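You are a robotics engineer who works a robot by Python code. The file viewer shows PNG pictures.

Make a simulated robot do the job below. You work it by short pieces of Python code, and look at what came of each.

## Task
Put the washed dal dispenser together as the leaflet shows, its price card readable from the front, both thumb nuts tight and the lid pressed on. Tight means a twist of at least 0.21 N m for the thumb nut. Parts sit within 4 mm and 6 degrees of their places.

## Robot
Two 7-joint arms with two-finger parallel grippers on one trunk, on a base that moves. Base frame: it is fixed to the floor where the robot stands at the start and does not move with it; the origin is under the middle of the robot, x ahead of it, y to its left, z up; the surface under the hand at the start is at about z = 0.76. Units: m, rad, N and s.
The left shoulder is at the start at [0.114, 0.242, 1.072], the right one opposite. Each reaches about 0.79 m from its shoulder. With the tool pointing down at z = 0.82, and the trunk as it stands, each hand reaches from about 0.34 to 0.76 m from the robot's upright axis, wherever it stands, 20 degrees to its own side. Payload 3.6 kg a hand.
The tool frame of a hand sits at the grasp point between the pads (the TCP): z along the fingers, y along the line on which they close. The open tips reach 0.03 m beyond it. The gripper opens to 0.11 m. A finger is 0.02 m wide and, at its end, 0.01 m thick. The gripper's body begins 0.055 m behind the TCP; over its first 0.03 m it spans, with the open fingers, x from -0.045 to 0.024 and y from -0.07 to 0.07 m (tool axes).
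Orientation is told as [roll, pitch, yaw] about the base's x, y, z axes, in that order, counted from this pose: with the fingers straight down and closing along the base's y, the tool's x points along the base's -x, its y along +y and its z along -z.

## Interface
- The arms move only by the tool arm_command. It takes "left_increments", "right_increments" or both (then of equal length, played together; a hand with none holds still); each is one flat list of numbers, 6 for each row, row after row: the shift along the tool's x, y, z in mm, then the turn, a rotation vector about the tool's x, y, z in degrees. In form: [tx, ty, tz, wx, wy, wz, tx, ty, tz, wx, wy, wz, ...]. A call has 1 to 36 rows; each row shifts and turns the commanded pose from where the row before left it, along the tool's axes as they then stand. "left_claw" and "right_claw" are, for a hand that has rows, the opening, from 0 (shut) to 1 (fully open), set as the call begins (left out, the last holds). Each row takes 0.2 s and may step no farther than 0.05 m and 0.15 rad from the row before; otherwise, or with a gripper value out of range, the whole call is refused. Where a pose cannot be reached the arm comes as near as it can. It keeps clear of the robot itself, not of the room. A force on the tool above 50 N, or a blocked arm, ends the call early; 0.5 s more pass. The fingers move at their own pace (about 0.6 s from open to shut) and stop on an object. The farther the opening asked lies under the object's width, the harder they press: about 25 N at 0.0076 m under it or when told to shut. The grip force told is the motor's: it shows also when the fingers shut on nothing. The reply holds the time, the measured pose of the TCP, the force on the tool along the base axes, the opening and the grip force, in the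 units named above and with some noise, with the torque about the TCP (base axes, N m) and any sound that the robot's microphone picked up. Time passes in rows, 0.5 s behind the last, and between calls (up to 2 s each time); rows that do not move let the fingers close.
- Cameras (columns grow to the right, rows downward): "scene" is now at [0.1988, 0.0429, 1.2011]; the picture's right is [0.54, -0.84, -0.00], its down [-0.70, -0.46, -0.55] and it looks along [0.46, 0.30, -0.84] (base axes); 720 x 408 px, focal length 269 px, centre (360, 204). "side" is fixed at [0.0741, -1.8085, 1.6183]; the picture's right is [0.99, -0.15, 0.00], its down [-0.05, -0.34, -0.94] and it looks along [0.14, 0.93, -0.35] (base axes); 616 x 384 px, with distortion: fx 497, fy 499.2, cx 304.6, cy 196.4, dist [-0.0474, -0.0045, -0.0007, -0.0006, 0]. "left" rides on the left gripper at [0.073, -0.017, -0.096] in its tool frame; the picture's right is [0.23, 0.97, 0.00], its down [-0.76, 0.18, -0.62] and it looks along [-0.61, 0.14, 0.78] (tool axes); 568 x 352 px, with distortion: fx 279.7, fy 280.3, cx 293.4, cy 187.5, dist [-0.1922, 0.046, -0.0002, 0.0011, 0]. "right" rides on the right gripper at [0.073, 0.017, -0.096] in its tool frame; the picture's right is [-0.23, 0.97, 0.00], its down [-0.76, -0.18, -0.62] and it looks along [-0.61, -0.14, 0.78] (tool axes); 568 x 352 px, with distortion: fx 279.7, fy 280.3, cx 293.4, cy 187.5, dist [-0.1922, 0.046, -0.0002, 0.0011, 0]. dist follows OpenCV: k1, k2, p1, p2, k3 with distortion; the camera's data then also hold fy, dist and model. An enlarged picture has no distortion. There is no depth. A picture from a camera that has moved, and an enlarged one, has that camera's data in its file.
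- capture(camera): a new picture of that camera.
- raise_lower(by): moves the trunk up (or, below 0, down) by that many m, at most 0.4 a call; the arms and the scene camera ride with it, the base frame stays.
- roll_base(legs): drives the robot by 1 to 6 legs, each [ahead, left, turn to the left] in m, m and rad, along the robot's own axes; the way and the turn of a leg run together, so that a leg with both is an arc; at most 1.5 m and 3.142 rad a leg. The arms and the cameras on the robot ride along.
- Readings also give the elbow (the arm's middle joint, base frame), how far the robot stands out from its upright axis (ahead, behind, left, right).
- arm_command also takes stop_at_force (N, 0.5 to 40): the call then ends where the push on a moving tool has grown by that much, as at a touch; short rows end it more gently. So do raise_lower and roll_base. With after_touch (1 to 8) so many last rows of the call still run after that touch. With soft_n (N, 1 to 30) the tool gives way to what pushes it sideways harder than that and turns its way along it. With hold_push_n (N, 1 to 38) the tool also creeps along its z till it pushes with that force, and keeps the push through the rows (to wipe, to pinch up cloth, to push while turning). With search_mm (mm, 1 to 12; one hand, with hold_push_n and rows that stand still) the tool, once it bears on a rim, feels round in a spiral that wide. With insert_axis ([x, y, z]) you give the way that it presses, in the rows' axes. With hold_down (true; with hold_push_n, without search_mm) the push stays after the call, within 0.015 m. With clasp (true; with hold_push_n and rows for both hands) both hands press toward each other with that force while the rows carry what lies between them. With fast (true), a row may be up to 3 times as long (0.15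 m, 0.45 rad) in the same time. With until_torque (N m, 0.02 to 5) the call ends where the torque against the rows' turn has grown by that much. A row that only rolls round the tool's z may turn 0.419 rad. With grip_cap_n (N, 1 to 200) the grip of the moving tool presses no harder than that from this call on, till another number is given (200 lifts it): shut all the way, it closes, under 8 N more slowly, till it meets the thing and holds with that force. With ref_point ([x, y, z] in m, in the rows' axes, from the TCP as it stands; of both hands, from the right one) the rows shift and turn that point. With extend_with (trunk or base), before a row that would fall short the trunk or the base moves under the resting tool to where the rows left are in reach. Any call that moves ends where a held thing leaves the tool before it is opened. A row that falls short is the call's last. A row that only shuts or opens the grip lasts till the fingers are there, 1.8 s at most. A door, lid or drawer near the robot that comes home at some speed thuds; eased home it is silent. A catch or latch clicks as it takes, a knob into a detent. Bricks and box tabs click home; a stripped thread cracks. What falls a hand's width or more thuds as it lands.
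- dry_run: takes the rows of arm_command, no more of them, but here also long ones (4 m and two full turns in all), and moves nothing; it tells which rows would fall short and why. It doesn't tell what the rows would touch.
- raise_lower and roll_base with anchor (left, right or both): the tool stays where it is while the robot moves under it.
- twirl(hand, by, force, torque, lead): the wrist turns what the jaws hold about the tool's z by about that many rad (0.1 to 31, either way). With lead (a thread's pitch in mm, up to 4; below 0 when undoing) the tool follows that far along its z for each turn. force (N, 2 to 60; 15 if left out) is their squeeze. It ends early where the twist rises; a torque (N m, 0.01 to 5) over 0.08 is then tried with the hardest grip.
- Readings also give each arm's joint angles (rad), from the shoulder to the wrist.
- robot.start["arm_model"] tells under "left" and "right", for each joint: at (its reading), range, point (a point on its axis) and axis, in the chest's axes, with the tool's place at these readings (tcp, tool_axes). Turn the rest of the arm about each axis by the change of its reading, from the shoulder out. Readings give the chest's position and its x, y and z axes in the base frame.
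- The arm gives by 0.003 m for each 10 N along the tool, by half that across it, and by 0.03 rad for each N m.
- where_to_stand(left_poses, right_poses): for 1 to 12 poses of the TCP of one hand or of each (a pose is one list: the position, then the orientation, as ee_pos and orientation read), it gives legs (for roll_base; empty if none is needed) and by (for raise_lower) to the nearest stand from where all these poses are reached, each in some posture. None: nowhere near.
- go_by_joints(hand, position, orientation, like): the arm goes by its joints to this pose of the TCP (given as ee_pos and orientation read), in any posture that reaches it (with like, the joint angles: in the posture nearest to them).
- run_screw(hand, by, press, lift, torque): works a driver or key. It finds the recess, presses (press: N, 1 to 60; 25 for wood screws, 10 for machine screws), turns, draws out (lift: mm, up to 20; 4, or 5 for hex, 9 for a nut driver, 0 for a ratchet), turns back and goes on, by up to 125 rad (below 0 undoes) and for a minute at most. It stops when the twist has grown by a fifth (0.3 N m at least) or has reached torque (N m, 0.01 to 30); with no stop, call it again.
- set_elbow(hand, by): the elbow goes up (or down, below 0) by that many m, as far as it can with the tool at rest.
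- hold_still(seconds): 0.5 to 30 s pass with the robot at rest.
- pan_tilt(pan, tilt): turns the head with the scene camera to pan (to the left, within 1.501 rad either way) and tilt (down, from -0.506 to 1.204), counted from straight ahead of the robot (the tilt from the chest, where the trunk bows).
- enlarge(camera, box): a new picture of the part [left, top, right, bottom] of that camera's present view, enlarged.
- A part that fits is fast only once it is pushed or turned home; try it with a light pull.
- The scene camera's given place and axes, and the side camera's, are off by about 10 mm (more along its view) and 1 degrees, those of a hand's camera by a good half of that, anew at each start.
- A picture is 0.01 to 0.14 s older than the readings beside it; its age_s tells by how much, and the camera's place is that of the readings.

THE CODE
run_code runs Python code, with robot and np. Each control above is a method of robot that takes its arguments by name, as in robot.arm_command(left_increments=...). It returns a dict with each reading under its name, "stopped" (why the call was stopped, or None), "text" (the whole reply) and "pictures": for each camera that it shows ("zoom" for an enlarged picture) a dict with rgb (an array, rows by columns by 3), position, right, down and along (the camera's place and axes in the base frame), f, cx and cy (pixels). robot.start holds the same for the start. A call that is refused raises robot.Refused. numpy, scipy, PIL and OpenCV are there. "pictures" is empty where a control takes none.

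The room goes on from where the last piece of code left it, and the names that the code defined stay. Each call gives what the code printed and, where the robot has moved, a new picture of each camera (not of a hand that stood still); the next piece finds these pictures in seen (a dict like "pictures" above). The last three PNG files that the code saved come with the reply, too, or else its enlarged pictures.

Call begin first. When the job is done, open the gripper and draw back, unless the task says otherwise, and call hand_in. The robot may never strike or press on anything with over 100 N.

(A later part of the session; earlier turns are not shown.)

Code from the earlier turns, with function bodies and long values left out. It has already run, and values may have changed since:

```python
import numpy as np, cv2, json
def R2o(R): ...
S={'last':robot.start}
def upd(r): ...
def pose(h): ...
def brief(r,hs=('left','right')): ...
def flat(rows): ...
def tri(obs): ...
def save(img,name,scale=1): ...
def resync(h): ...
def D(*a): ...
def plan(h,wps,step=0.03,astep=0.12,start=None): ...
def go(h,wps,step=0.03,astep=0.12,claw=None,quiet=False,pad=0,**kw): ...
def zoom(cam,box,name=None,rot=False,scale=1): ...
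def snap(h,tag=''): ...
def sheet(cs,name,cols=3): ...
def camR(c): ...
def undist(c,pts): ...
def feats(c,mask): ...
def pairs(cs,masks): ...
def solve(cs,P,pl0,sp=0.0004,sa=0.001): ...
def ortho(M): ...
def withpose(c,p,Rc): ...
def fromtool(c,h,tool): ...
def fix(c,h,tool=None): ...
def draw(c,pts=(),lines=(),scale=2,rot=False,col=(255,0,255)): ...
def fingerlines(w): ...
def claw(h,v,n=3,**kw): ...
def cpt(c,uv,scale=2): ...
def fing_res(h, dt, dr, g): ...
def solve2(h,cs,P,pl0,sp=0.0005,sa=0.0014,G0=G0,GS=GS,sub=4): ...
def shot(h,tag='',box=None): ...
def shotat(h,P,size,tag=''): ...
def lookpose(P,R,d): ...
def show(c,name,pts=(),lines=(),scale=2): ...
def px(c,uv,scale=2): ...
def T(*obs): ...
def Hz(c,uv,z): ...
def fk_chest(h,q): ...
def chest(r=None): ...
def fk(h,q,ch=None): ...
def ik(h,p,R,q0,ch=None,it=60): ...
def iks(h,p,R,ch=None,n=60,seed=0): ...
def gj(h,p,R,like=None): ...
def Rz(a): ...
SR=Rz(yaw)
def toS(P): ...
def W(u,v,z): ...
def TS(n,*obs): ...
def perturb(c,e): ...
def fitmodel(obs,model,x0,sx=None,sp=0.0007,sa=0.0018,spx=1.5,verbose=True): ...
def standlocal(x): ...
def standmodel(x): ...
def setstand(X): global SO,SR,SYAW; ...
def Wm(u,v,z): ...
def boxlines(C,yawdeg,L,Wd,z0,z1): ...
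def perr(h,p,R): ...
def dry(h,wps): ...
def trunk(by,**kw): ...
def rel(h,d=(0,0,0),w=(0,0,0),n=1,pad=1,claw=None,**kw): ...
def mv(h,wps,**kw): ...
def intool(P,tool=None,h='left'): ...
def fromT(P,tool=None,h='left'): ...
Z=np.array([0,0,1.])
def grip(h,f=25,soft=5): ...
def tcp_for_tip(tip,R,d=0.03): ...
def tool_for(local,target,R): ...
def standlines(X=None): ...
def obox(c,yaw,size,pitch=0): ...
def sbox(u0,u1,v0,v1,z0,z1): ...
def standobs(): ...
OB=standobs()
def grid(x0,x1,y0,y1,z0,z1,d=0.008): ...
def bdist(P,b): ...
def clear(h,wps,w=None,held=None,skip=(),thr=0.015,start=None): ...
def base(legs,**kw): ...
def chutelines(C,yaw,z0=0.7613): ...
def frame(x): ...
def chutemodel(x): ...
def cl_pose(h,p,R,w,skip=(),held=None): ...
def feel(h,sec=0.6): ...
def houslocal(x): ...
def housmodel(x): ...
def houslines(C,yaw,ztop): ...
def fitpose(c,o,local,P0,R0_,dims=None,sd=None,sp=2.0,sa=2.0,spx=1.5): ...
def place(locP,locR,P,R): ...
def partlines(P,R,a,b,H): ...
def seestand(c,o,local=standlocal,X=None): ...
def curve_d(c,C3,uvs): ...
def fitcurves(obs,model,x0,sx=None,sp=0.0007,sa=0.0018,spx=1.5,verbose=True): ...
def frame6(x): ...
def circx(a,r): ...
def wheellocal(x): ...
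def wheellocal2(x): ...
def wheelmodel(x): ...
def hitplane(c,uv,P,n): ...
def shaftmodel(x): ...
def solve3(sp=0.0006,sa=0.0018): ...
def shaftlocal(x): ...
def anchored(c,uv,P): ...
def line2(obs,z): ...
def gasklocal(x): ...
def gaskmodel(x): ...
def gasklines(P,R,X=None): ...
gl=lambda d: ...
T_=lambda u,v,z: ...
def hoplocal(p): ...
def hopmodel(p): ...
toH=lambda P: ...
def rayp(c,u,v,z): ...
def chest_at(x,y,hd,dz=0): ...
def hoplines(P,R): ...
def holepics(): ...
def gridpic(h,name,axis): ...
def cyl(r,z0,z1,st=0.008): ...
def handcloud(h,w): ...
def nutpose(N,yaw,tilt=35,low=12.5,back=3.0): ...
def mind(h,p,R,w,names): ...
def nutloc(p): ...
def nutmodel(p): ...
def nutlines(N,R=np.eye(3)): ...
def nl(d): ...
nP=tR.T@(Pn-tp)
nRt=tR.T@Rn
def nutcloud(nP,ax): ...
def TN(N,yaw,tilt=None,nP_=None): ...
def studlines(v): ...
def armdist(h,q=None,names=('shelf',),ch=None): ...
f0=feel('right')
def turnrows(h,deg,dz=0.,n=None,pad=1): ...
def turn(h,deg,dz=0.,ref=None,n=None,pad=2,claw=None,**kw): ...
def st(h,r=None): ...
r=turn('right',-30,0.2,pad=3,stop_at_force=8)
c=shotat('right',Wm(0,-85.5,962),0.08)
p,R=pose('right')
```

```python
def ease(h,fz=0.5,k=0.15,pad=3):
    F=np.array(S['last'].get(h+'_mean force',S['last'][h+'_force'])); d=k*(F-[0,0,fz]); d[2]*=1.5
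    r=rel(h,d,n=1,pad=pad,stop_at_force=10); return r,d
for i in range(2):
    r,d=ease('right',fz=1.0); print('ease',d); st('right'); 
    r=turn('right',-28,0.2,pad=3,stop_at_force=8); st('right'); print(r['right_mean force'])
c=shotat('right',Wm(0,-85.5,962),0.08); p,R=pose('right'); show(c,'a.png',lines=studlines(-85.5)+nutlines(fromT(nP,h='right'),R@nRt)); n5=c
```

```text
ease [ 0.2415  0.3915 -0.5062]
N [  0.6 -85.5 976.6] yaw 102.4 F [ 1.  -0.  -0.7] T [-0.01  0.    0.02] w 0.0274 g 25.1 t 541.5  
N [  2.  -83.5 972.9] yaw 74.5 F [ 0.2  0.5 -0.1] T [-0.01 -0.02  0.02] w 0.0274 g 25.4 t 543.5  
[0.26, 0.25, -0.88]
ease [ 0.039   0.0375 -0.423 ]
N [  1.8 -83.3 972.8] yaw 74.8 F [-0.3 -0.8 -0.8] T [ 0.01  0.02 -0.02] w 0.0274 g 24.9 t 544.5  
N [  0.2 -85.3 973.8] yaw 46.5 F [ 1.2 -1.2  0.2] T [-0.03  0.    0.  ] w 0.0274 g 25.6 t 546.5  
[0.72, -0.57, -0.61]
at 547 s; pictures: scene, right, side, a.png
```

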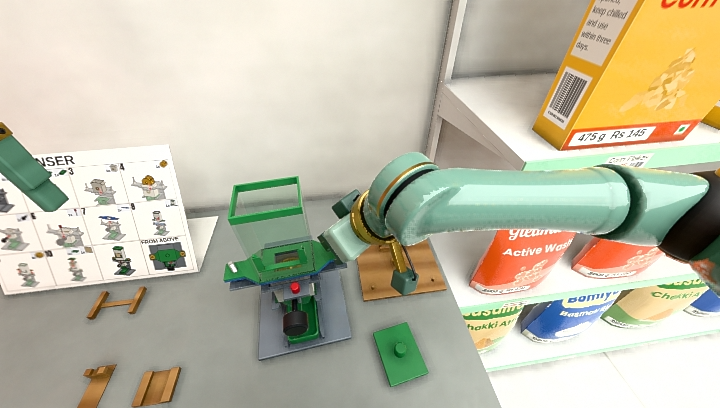

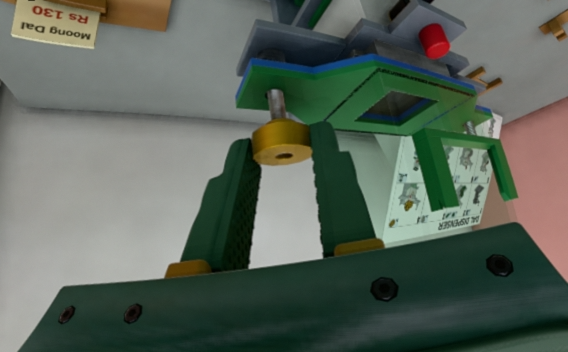

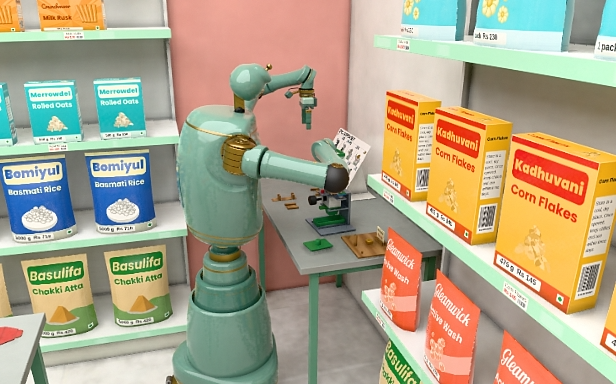

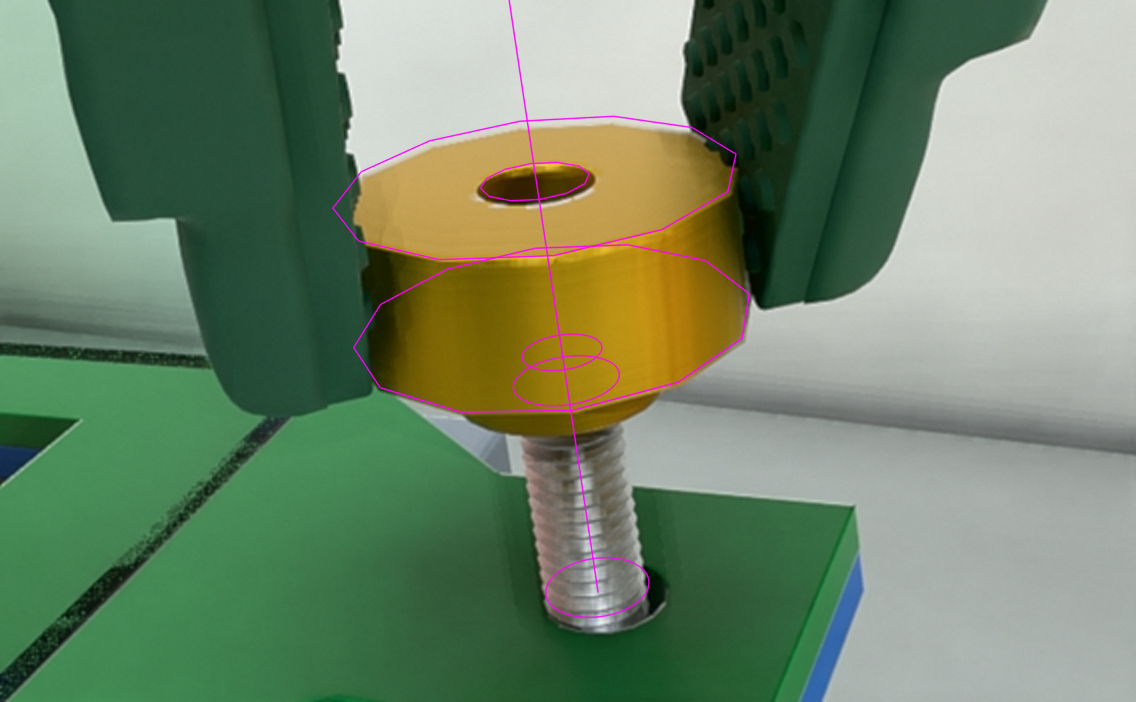

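```python
for i in range(4):
    r=rel('right',-0.5*Z,n=1,pad=4,stop_at_force=6); st('right'); F=r.get('right_mean force',r['right_force']); print('down',F)
    if F[2]>2: break
c=shotat('right',Wm(0,-85.5,962),0.08); p,R=pose('right'); show(c,'a.png',lines=studlines(-85.5)+nutlines(fromT(nP,h='right'),R@nRt)); n5=c
```

```text
N [ -0.5 -85.3 972.3] yaw 46.5 F [ 0.6 -0.3 -0.7] T [-0.   -0.01 -0.  ] w 0.0274 g 25.2 t 547.7  
down [0.52, 0.03, -0.87]
N [ -0.5 -85.2 972.4] yaw 46.5 F [ 0.9  0.6 -1.2] T [-0.04  0.01  0.02] w 0.0274 g 25.2 t 548.9  
down [0.57, 0.33, -0.96]
N [  0.3 -85.  971.6] yaw 46.5 F [ 1.3  0.  -0.1] T [-0.    0.   -0.01] w 0.0274 g 25.2 t 550.1  
down [0.79, 0.21, -0.2]
N [  0.1 -84.8 972. ] yaw 46.5 F [ 1.1 -0.2  0.1] T [0.01 0.04 0.01] w 0.0274 g 25.6 t 551.3  
down [0.04, 0.22, -0.62]
at 551 s; pictures: scene, side, a.png
```

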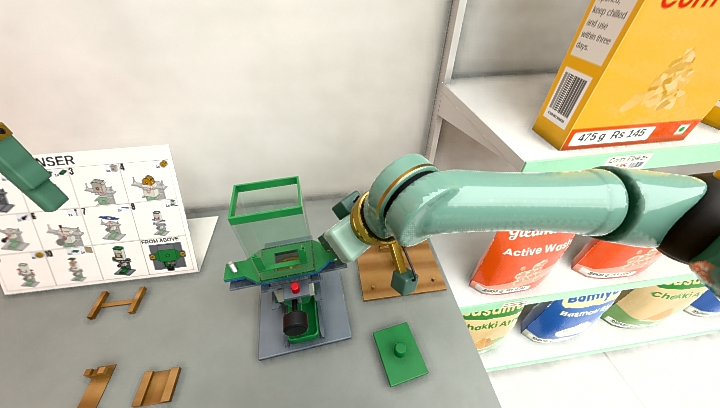

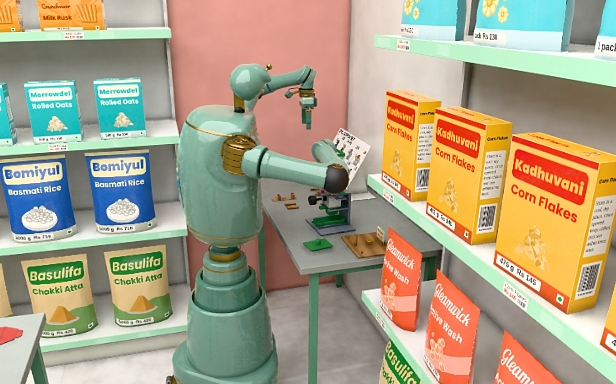

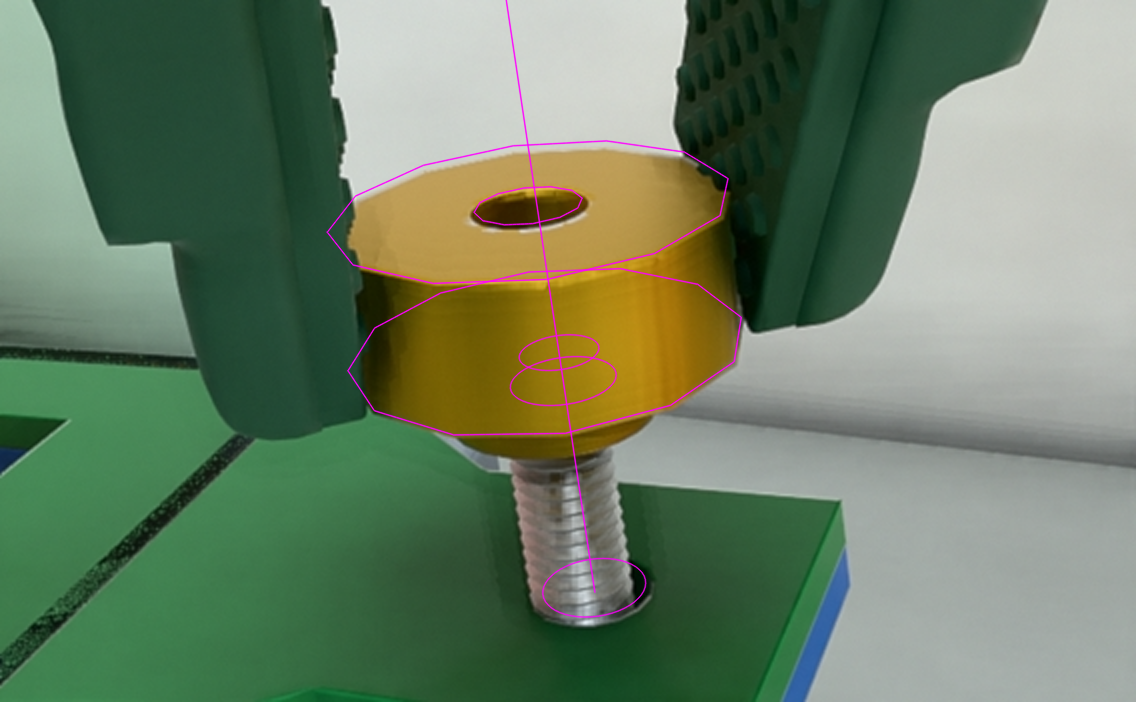

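```python
r=rel('right',-14*Z,n=14,pad=3,stop_at_force=3); st('right'); print(feel('right'))
c=shotat('right',Wm(0,-85.5,955),0.08); p,R=pose('right'); show(c,'a.png',lines=studlines(-85.5)+nutlines(fromT(nP,h='right'),R@nRt)); n5=c
```

```text
N [  1.  -85.2 961.1] yaw 46.5 F [-1.3 -0.9 -1.8] T [ 0.01 -0.04  0.03] w 0.0273 g 24.4 t 554.6 STOP stopped in row 14 (right hand): the force on the tool changed by as much as was asked; the 
[-2.05 -0.59 -1.98]
at 555 s; pictures: scene, right, side, a.png
```

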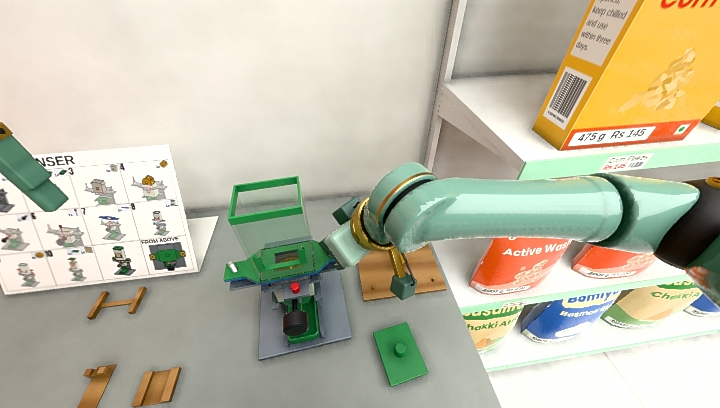

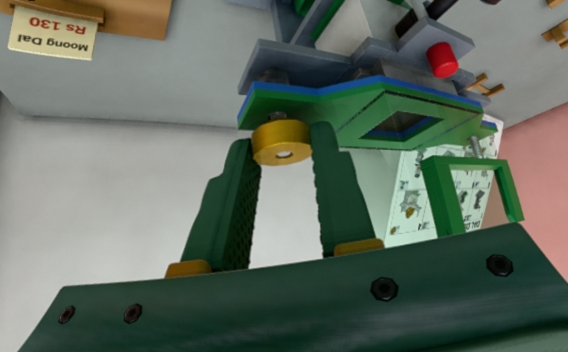

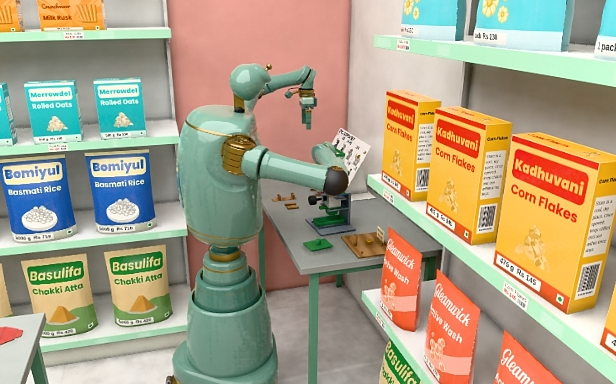

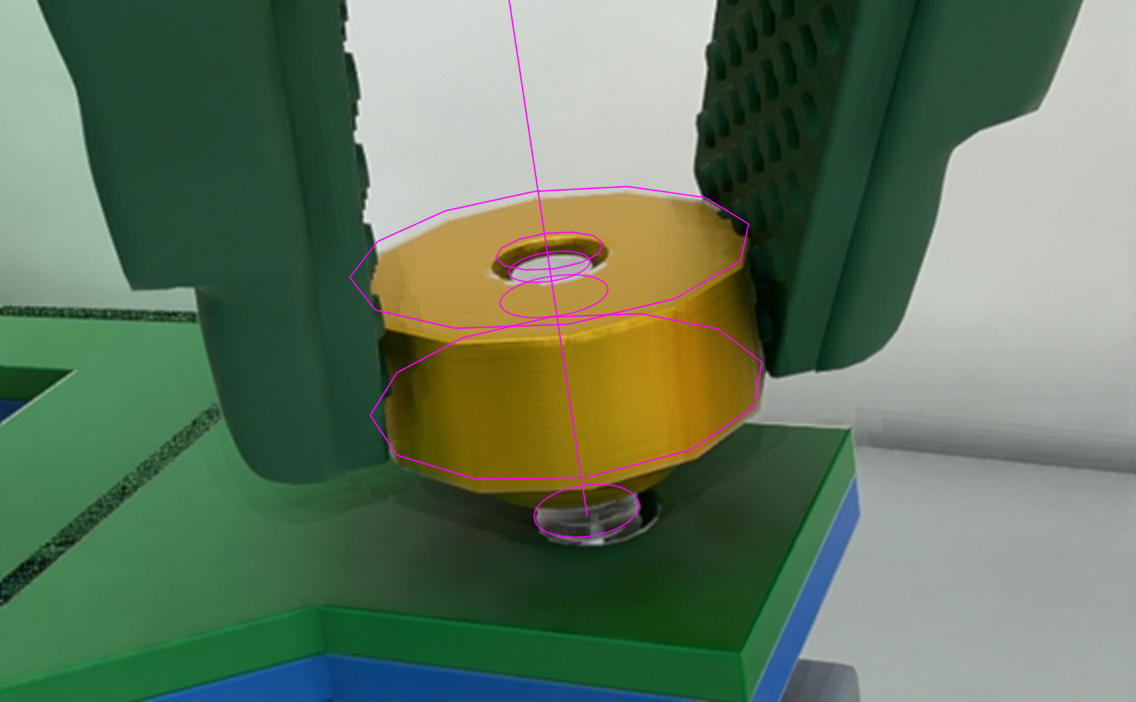

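```python
r,d=ease('right',fz=0.0); print(d); st('right'); print(r['right_mean force'])
r=claw('right',0.345,n=3); st('right')
c=shotat('right',Wm(0,-85.5,955),0.08); p,R=pose('right'); show(c,'a.png',lines=studlines(-85.5)+nutlines(fromT(nP,h='right'),R@nRt)); n6=c
r=turn('right',86,0,pad=3,stop_at_force=4); st('right'); print(armdist('right'))
c=shotat('right',Wm(0,-85.5,955),0.08); p,R=pose('right'); show(c,'b.png',lines=studlines(-85.5)+nutlines(fromT(nP,h='right'),R@nRt)); n7=c
z1=zoom('scene',[305,215,365,275],'c.png',scale=2)
```

```text
[-0.3075 -0.0885 -0.4455]
N [  1.  -85.2 961. ] yaw 46.5 F [-2.3 -0.2  1.4] T [-0.01  0.02  0.01] w 0.0273 g 24.8 t 556.2  
[-1.69, -0.57, 0.66]
N [  0.9 -85.4 960.4] yaw 46.5 F [ 0.2 -0.   0. ] T [ 0.01  0.   -0.02] w 0.0381 g 0.0 t 557.2  
N [ -0.4 -85.6 961.5] yaw 132.2 F [-0.1 -0.3 -0.2] T [-0.01  0.   -0.01] w 0.0381 g 0.0 t 561.6  
{'shelf': 71}
at 562 s; pictures: scene, right, side, a.png, b.png, c.png
```

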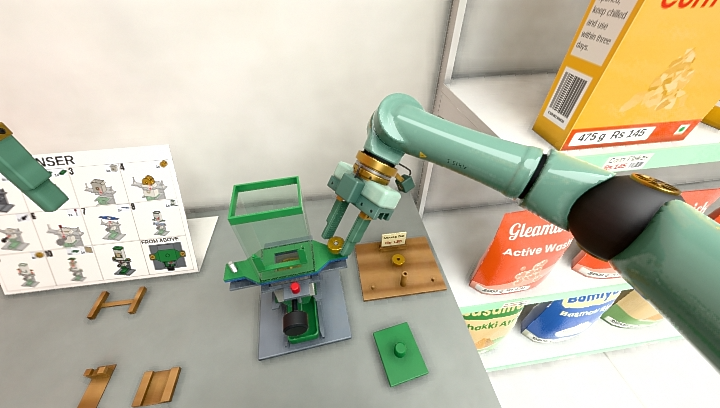

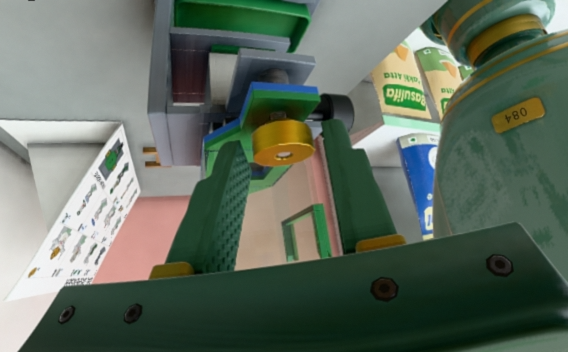

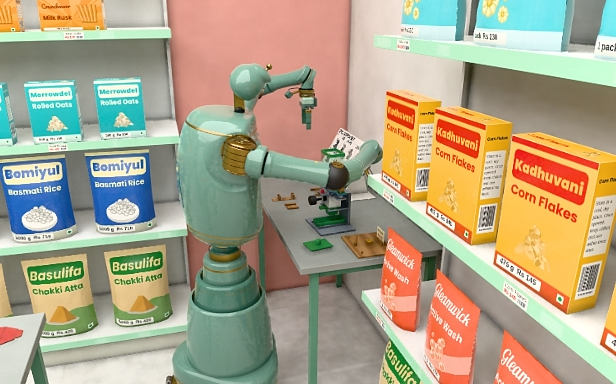

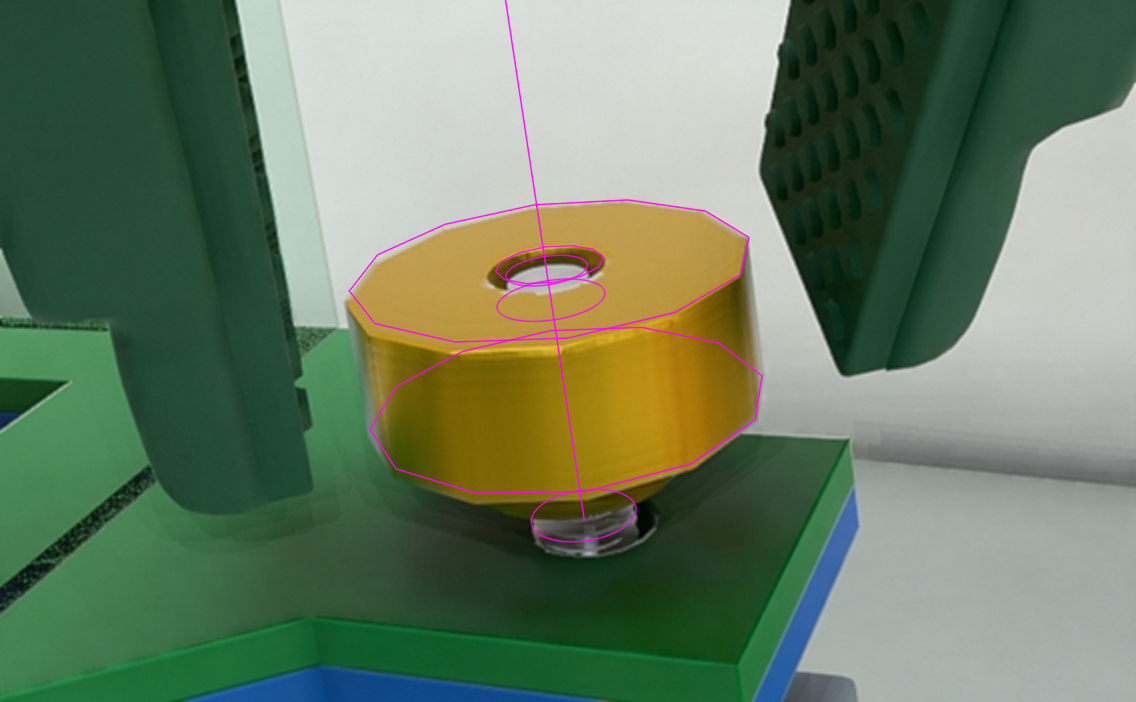

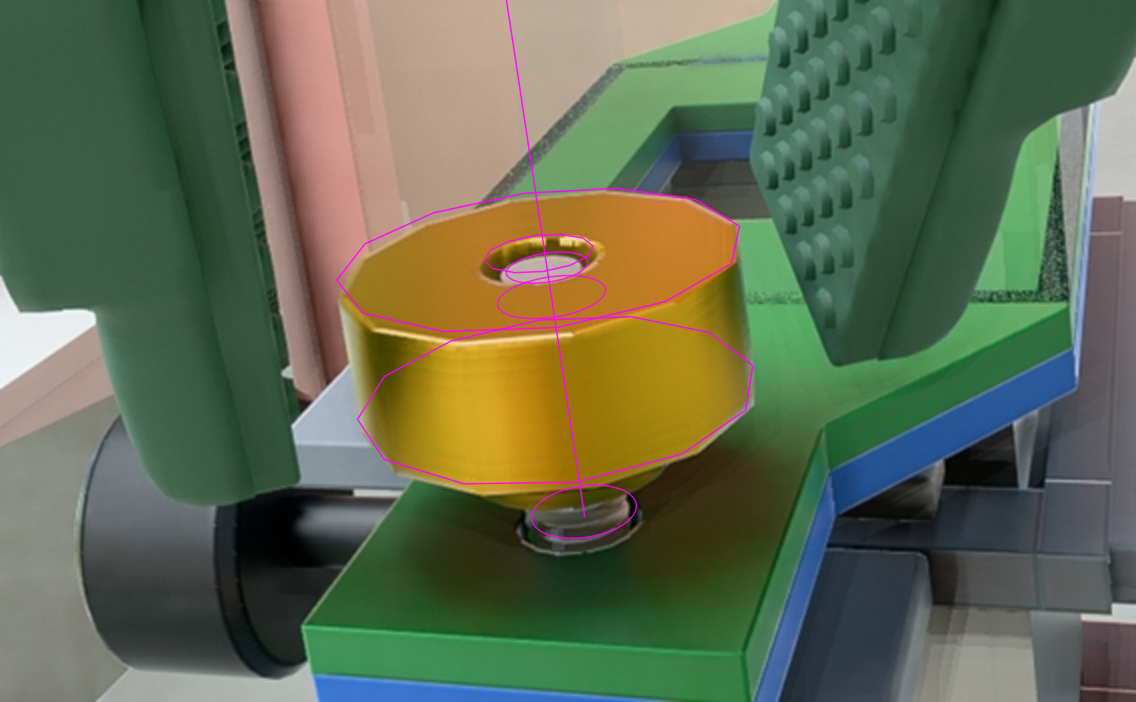

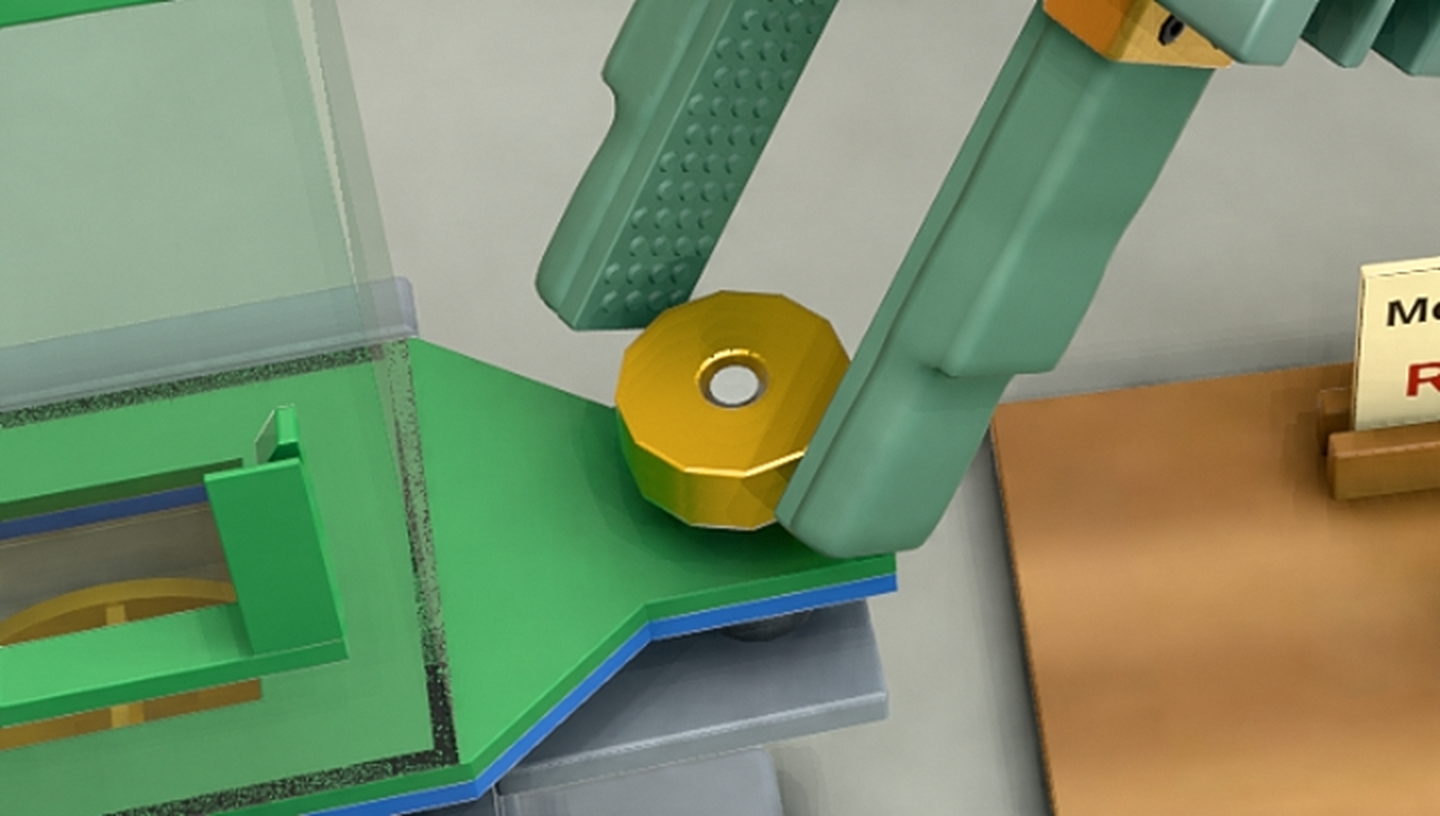

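```python
def yawof(h):
    p,R=pose(h); f=-R[:,0]; return float(np.degrees(np.arctan2(f[1],f[0])))
def stroke(h,deg=86,dz=0.35,cap=12,ut=0.12):
    r=claw(h,0.0,n=3,grip_cap_n=cap); st(h)
    y0=yawof(h)
    r=turn(h,-deg,dz,pad=3,stop_at_force=8,until_torque=ut); st(h); print('   turned',round(y0-yawof(h),1),r.get(h+'_mean force'))
    return r,y0-yawof(h)
r,dd=stroke('right')
c=shotat('right',Wm(0,-85.5,955),0.08); p,R=pose('right'); show(c,'a.png',lines=studlines(-85.5)+nutlines(fromT(nP,h='right'),R@nRt))
```

```text
N [ -0.4 -85.4 961.7] yaw 132.4 F [ 1.4 -1.   1.2] T [ 0.04 -0.08  0.01] w 0.0278 g 11.9 t 563.2  
N [  1.1 -85.4 961.6] yaw 46.8 F [-2.2 -0.2 -0.1] T [-0.03  0.02 -0.04] w 0.0273 g 11.1 t 567.6  
   turned 85.7 [-2.34, -0.9, 0.1]
at 568 s; pictures: scene, right, side, a.png
```

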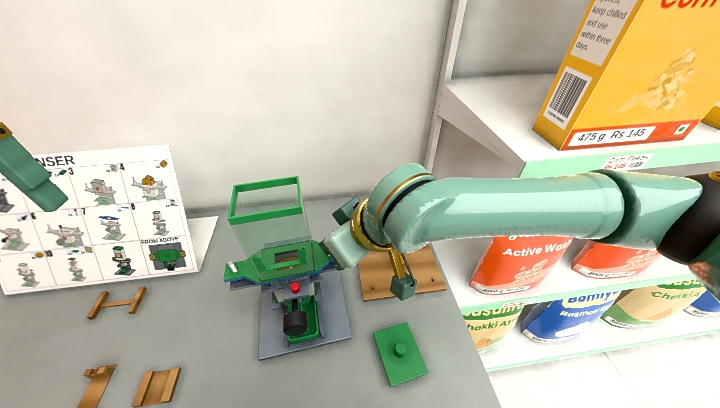

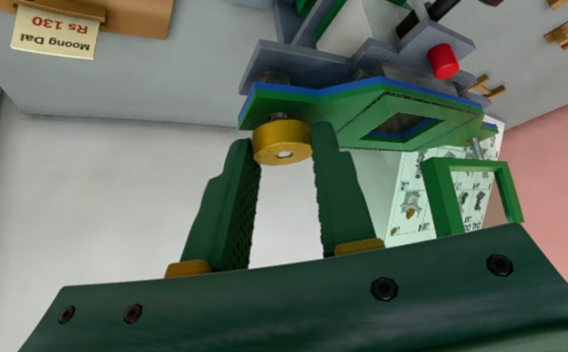

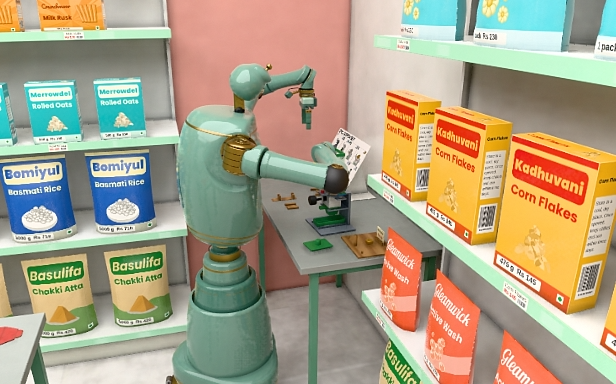

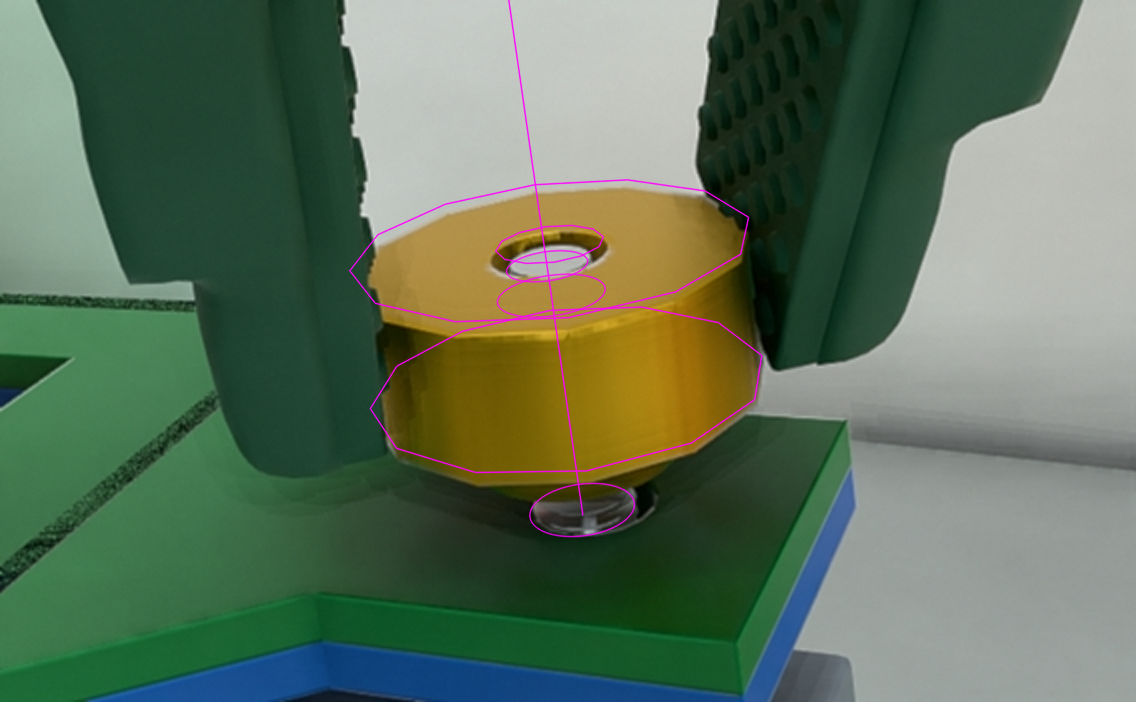

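```python
TURNED={'right':86.0}
def cycle(h,ystart,deg=86,n=5,dz=0.3,cap=12,ut=0.12):
    for i in range(n):
        r=claw(h,0.345,n=2)
        r=turn(h,ystart-yawof(h),0,n=int(np.ceil(abs(ystart-yawof(h))/7)),pad=1,stop_at_force=5)
        if r['stopped']: st(h); return r
        r,dd=stroke(h,deg,dz,cap,ut); TURNED[h]=TURNED.get(h,0)+dd
        if r['stopped']: return r
        F=np.array(r[h+'_mean force'])
        if np.linalg.norm(F)>4: ease(h,fz=0,k=0.08)
    return r
r=cycle('right',132.4,n=5); print(TURNED)
c=shotat('right',Wm(0,-85.5,955),0.08); p,R=pose('right'); show(c,'a.png',lines=studlines(-85.5)+nutlines(fromT(nP,h='right'),R@nRt))
```

```text
N [  0.7 -85.4 959.5] yaw 132.6 F [-2.8 -3.5  0.4] T [ 0.02 -0.02  0.04] w 0.0279 g 12.3 t 573.0  
N [  0.8 -86.4 960.1] yaw 46.2 F [-1.8 -0.2 -0.5] T [-0.14 -0.03 -0.02] w 0.0279 g 11.2 t 577.5  
   turned 86.3 [-1.74, -0.84, 0.33]
N [  0.8 -86.2 960.9] yaw 132.6 F [ 1.5 -0.2 -0.5] T [-0.03  0.01  0.05] w 0.0277 g 11.6 t 582.9  
N [ -0.1 -84.4 960.8] yaw 46.4 F [-2.5 -4.2  0.5] T [-0.06 -0.01  0.03] w 0.0275 g 11.9 t 587.2  
   turned 86.2 [-1.03, -3.74, 0.09]
N [  0.5 -85.7 960.8] yaw 132.6 F [ 2.1 -0.7  1.6] T [-0.02 -0.01  0.  ] w 0.0274 g 13.1 t 593.3  
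N [ -1.2 -87.2 959.8] yaw 47.0 F [-3.  -0.6 -0.3] T [-0.03 -0.05 -0.03] w 0.0274 g 12.4 t 597.7  
   turned 85.7 [-2.98, -1.74, -0.11]
N [  0.6 -86.3 961.1] yaw 132.6 F [-0.7 -1.   0.2] T [-0.05 -0.03 -0.01] w 0.0274 g 11.0 t 603.2  
N [ -1.  -86.3 960.1] yaw 46.5 F [ 0.7 -0.7  0.1] T [ 0.02  0.   -0.02] w 0.0274 g 10.7 t 607.6  
   turned 86.1 [1.45, -1.15, -0.17]
N [ -0.3 -86.2 961.9] yaw 132.4 F [1.5 0.1 1.1] T [-0.05  0.02  0.02] w 0.0274 g 12.5 t 612.8  
N [  0.7 -85.3 960.8] yaw 46.3 F [-2.5 -1.4 -1.3] T [-0.03  0.05  0.01] w 0.0274 g 11.7 t 617.2  
   turned 86.1 [-2.07, -1.68, -0.85]
{'right': 516.3485999227612}
at 617 s; pictures: scene, side, a.png
```

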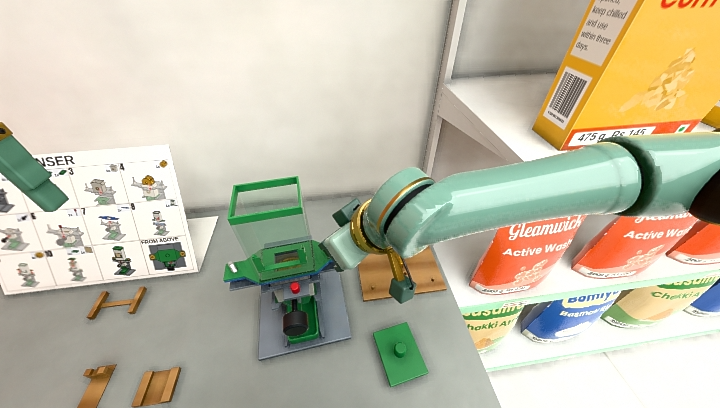

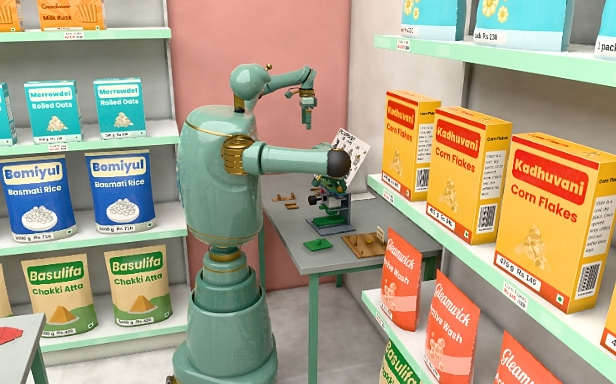

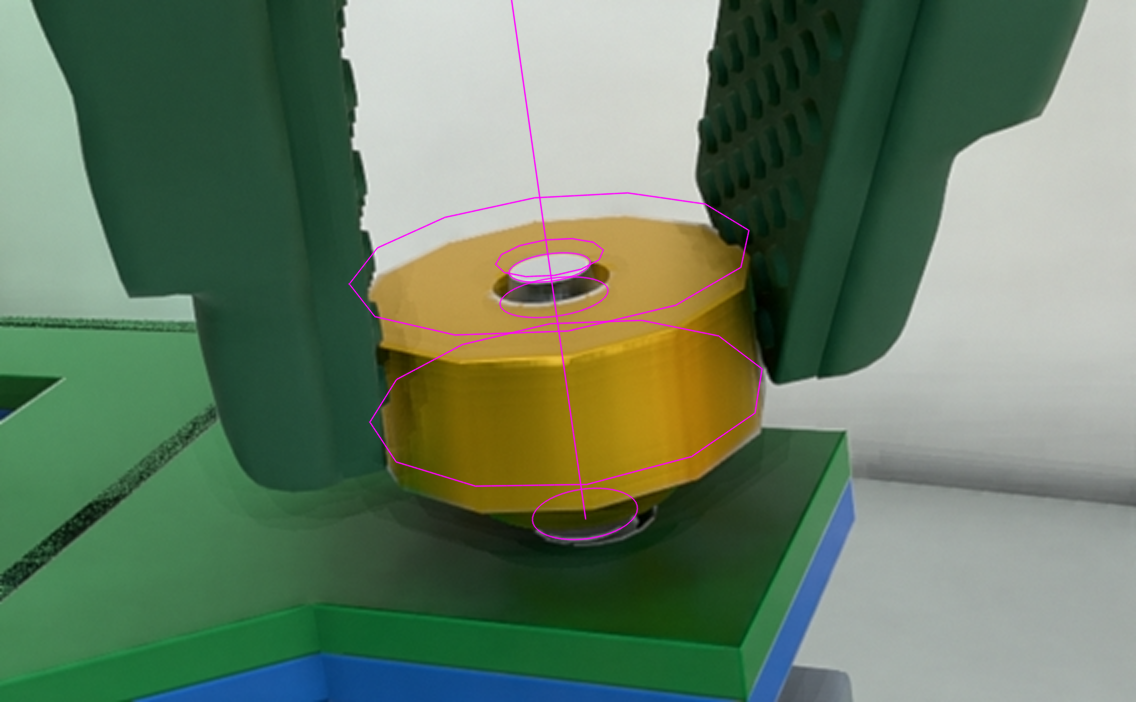

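```python
def cycle(h,ystart,deg=86,n=5,dz=0.3,cap=12,ut=0.12,drop=0.):
    for i in range(n):
        r=claw(h,0.345,n=2)
        r=turn(h,ystart-yawof(h),drop if i==0 else 0,n=int(np.ceil(abs(ystart-yawof(h))/7)),pad=1,stop_at_force=5)
        if r['stopped']: st(h); return r
        print('   arm',armdist(h,names=('shelf','leaflet','hopper')),r[h+'_elbow'])
        r,dd=stroke(h,deg,dz,cap,ut); TURNED[h]=TURNED.get(h,0)+dd
        if r['stopped']: return r
        F=np.array(r[h+'_mean force'])
        if np.linalg.norm(F)>4: ease(h,fz=0,k=0.08)
    return r
print(S['last']['right_elbow'])
r=cycle('right',130,deg=86,n=1,drop=1.8); print(TURNED)
c=shotat('right',Wm(0,-85.5,955),0.08); p,R=pose('right'); show(c,'a.png',lines=studlines(-85.5)+nutlines(fromT(nP,h='right'),R@nRt))
```

```text
[0.3955, -0.3462, 1.1757]
   arm {'shelf': 64, 'leaflet': 406, 'hopper': 53} [0.4051, -0.2965, 1.1385]
N [ -0.1 -85.1 959.1] yaw 130.1 F [-2.2 -1.  -0.6] T [-0.01 -0.04 -0.02] w 0.028 g 11.8 t 622.9  
N [ -0.1 -86.2 959.1] yaw 43.7 F [-0.1  3.6  1.7] T [-0.12 -0.    0.03] w 0.0275 g 9.7 t 627.3  
   turned 86.4 [-0.88, 2.67, 0.72]
{'right': 602.7506354284893}
at 627 s; pictures: scene, side, a.png
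```

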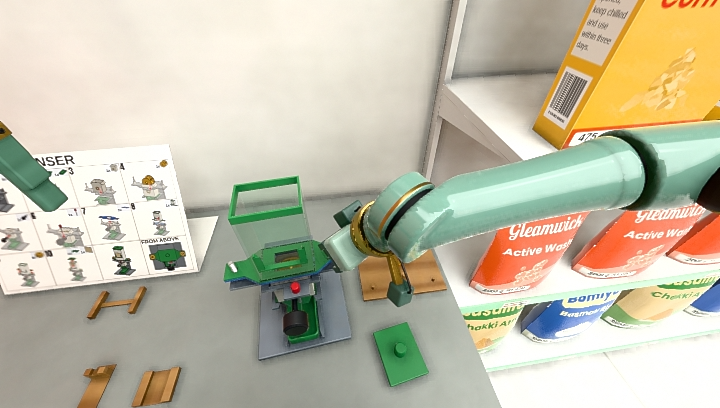

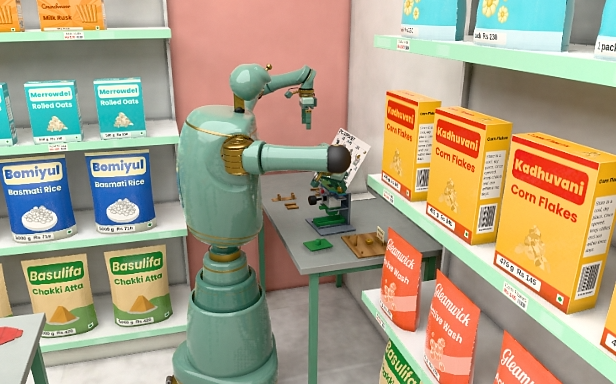

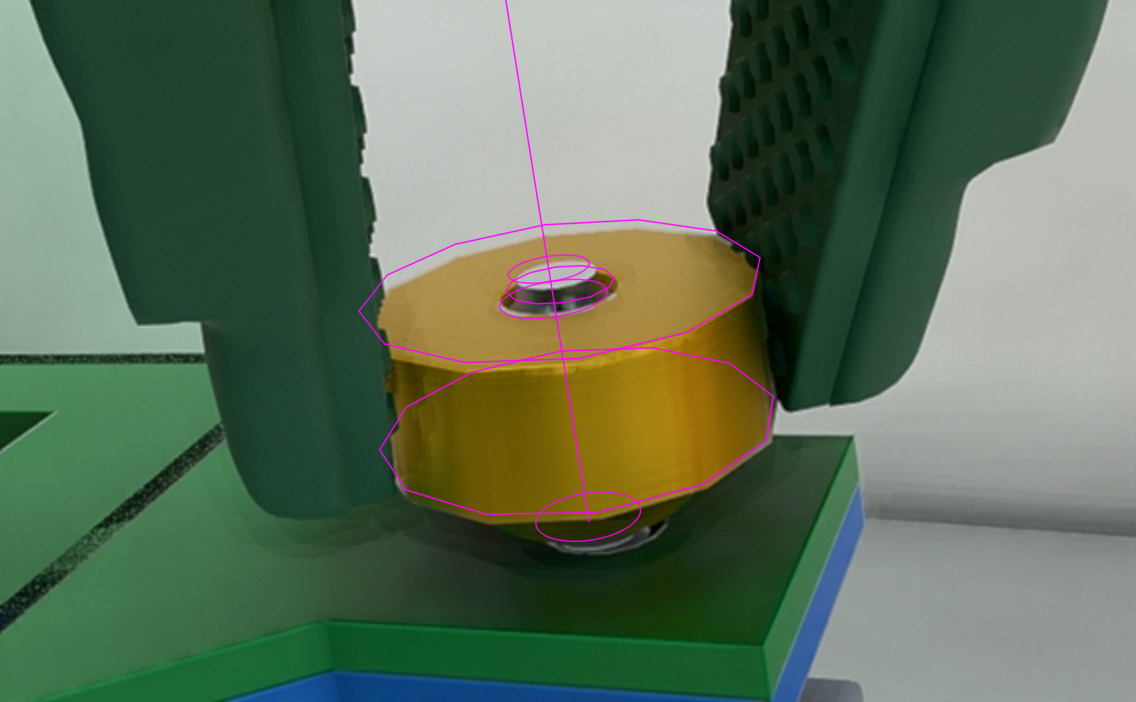

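```python
r=cycle('right',121,deg=78,n=4,drop=0.3); print(TURNED)
c=shotat('right',Wm(0,-85.5,955),0.08); p,R=pose('right'); show(c,'a.png',lines=studlines(-85.5)+nutlines(fromT(nP,h='right'),R@nRt))
```

```text
arm {'shelf': 62, 'leaflet': 409, 'hopper': 55} [0.4032, -0.3177, 1.1438]
N [  0.6 -85.4 959.5] yaw 121.0 F [-1.8 -0.5  0.6] T [ 0.02 -0.05  0.02] w 0.029 g 12.0 t 632.3  
N [ -0.2 -85.6 958.8] yaw 43.3 F [-0.7 -3.   1.5] T [-0.04 -0.04  0.01] w 0.0281 g 11.7 t 636.3  
   turned 77.6 [0.36, -3.15, 0.59]
   arm {'shelf': 60, 'leaflet': 410, 'hopper': 56} [0.401, -0.3163, 1.1488]
N [  0.7 -85.  958.4] yaw 120.9 F [ 2.1 -0.5 -0.3] T [-0.03  0.01  0.05] w 0.029 g 11.9 t 641.6  
N [  1.5 -85.7 958. ] yaw 42.6 F [-1.8 -3.3  0.3] T [-0.03  0.03  0.01] w 0.029 g 11.8 t 645.6  
   turned 78.3 [-1.1, -3.5, 0.06]
   arm {'shelf': 61, 'leaflet': 409, 'hopper': 56} [0.4033, -0.3168, 1.1542]
N [  0.6 -84.7 958.4] yaw 121.4 F [-1.4  0.   1.9] T [-0.03 -0.02 -0.03] w 0.0292 g 11.9 t 650.4  
N [ -0.4 -86.  960. ] yaw 43.5 F [-4.7  0.1  0. ] T [-0.04  0.02 -0.03] w 0.0275 g 11.7 t 654.4  
   turned 77.9 [-4.16, -0.8, -0.02]
   arm {'shelf': 62, 'leaflet': 410, 'hopper': 55} [0.4011, -0.3164, 1.1628]
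N [  0.7 -84.5 959.5] yaw 121.1 F [4.4 2.  0. ] T [-0.    0.03  0.06] w 0.0288 g 11.4 t 661.1  
N [ -0.3 -85.3 958.9] yaw 43.1 F [ 0.3 -0.6  0.6] T [-0.1  -0.01 -0.05] w 0.0275 g 11.4 t 665.1  
   turned 78.0 [1.02, -0.76, 0.06]
{'right': 914.4969717591702}
at 665 s; pictures: scene, side, a.png
```

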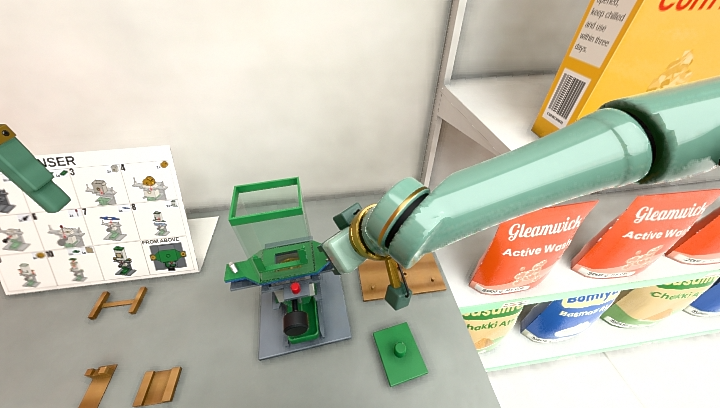

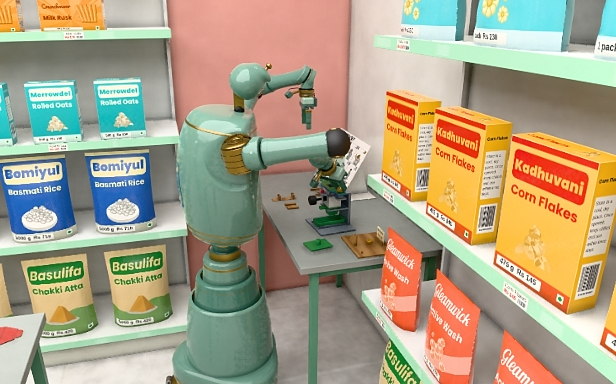

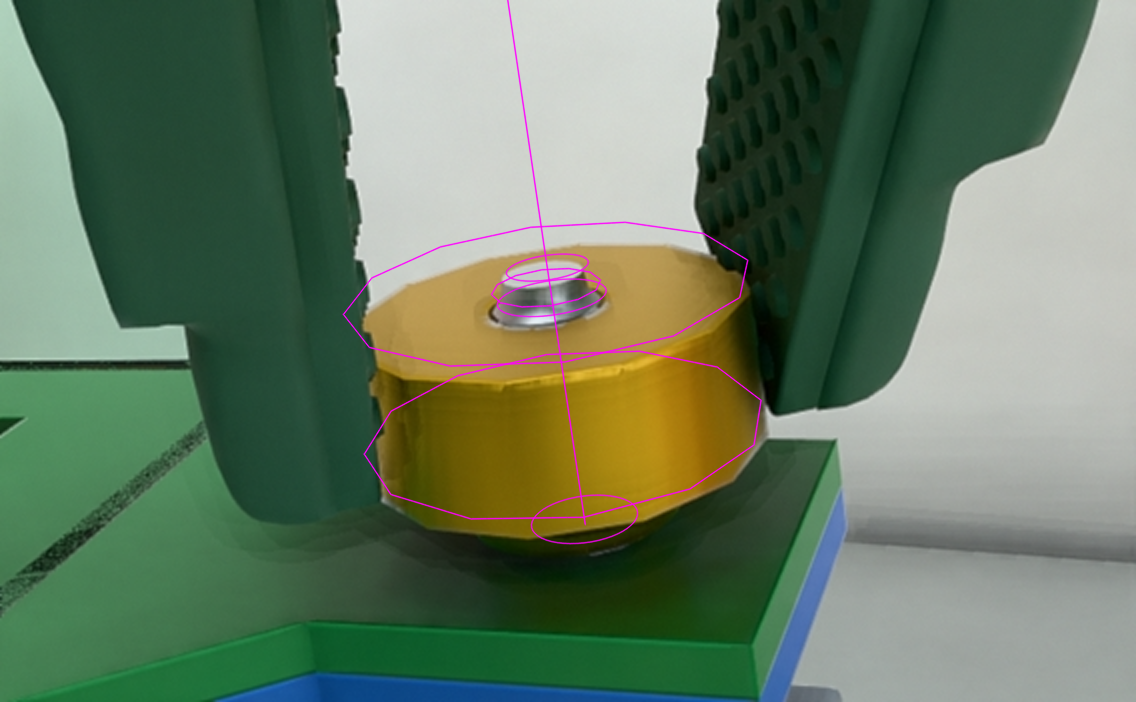

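```python
r=claw('right',0.36,n=3)
r=upd(robot.set_elbow(hand='right',by=-0.09)); st('right'); print(r['right_elbow'])
c=shotat('right',Wm(0,-85.5,955),0.08); p,R=pose('right'); show(c,'b.png',lines=studlines(-85.5)+nutlines(fromT(nP,h='right'),R@nRt))
```

```text
N [ -0.6 -85.2 958.9] yaw 43.4 F [-0.4 -0.3  0.2] T [-0.    0.01 -0.03] w 0.0392 g 0.2 t 667.3  
[0.3915, -0.3486, 1.1446]
at 667 s; pictures: scene, right, side, b.png
```

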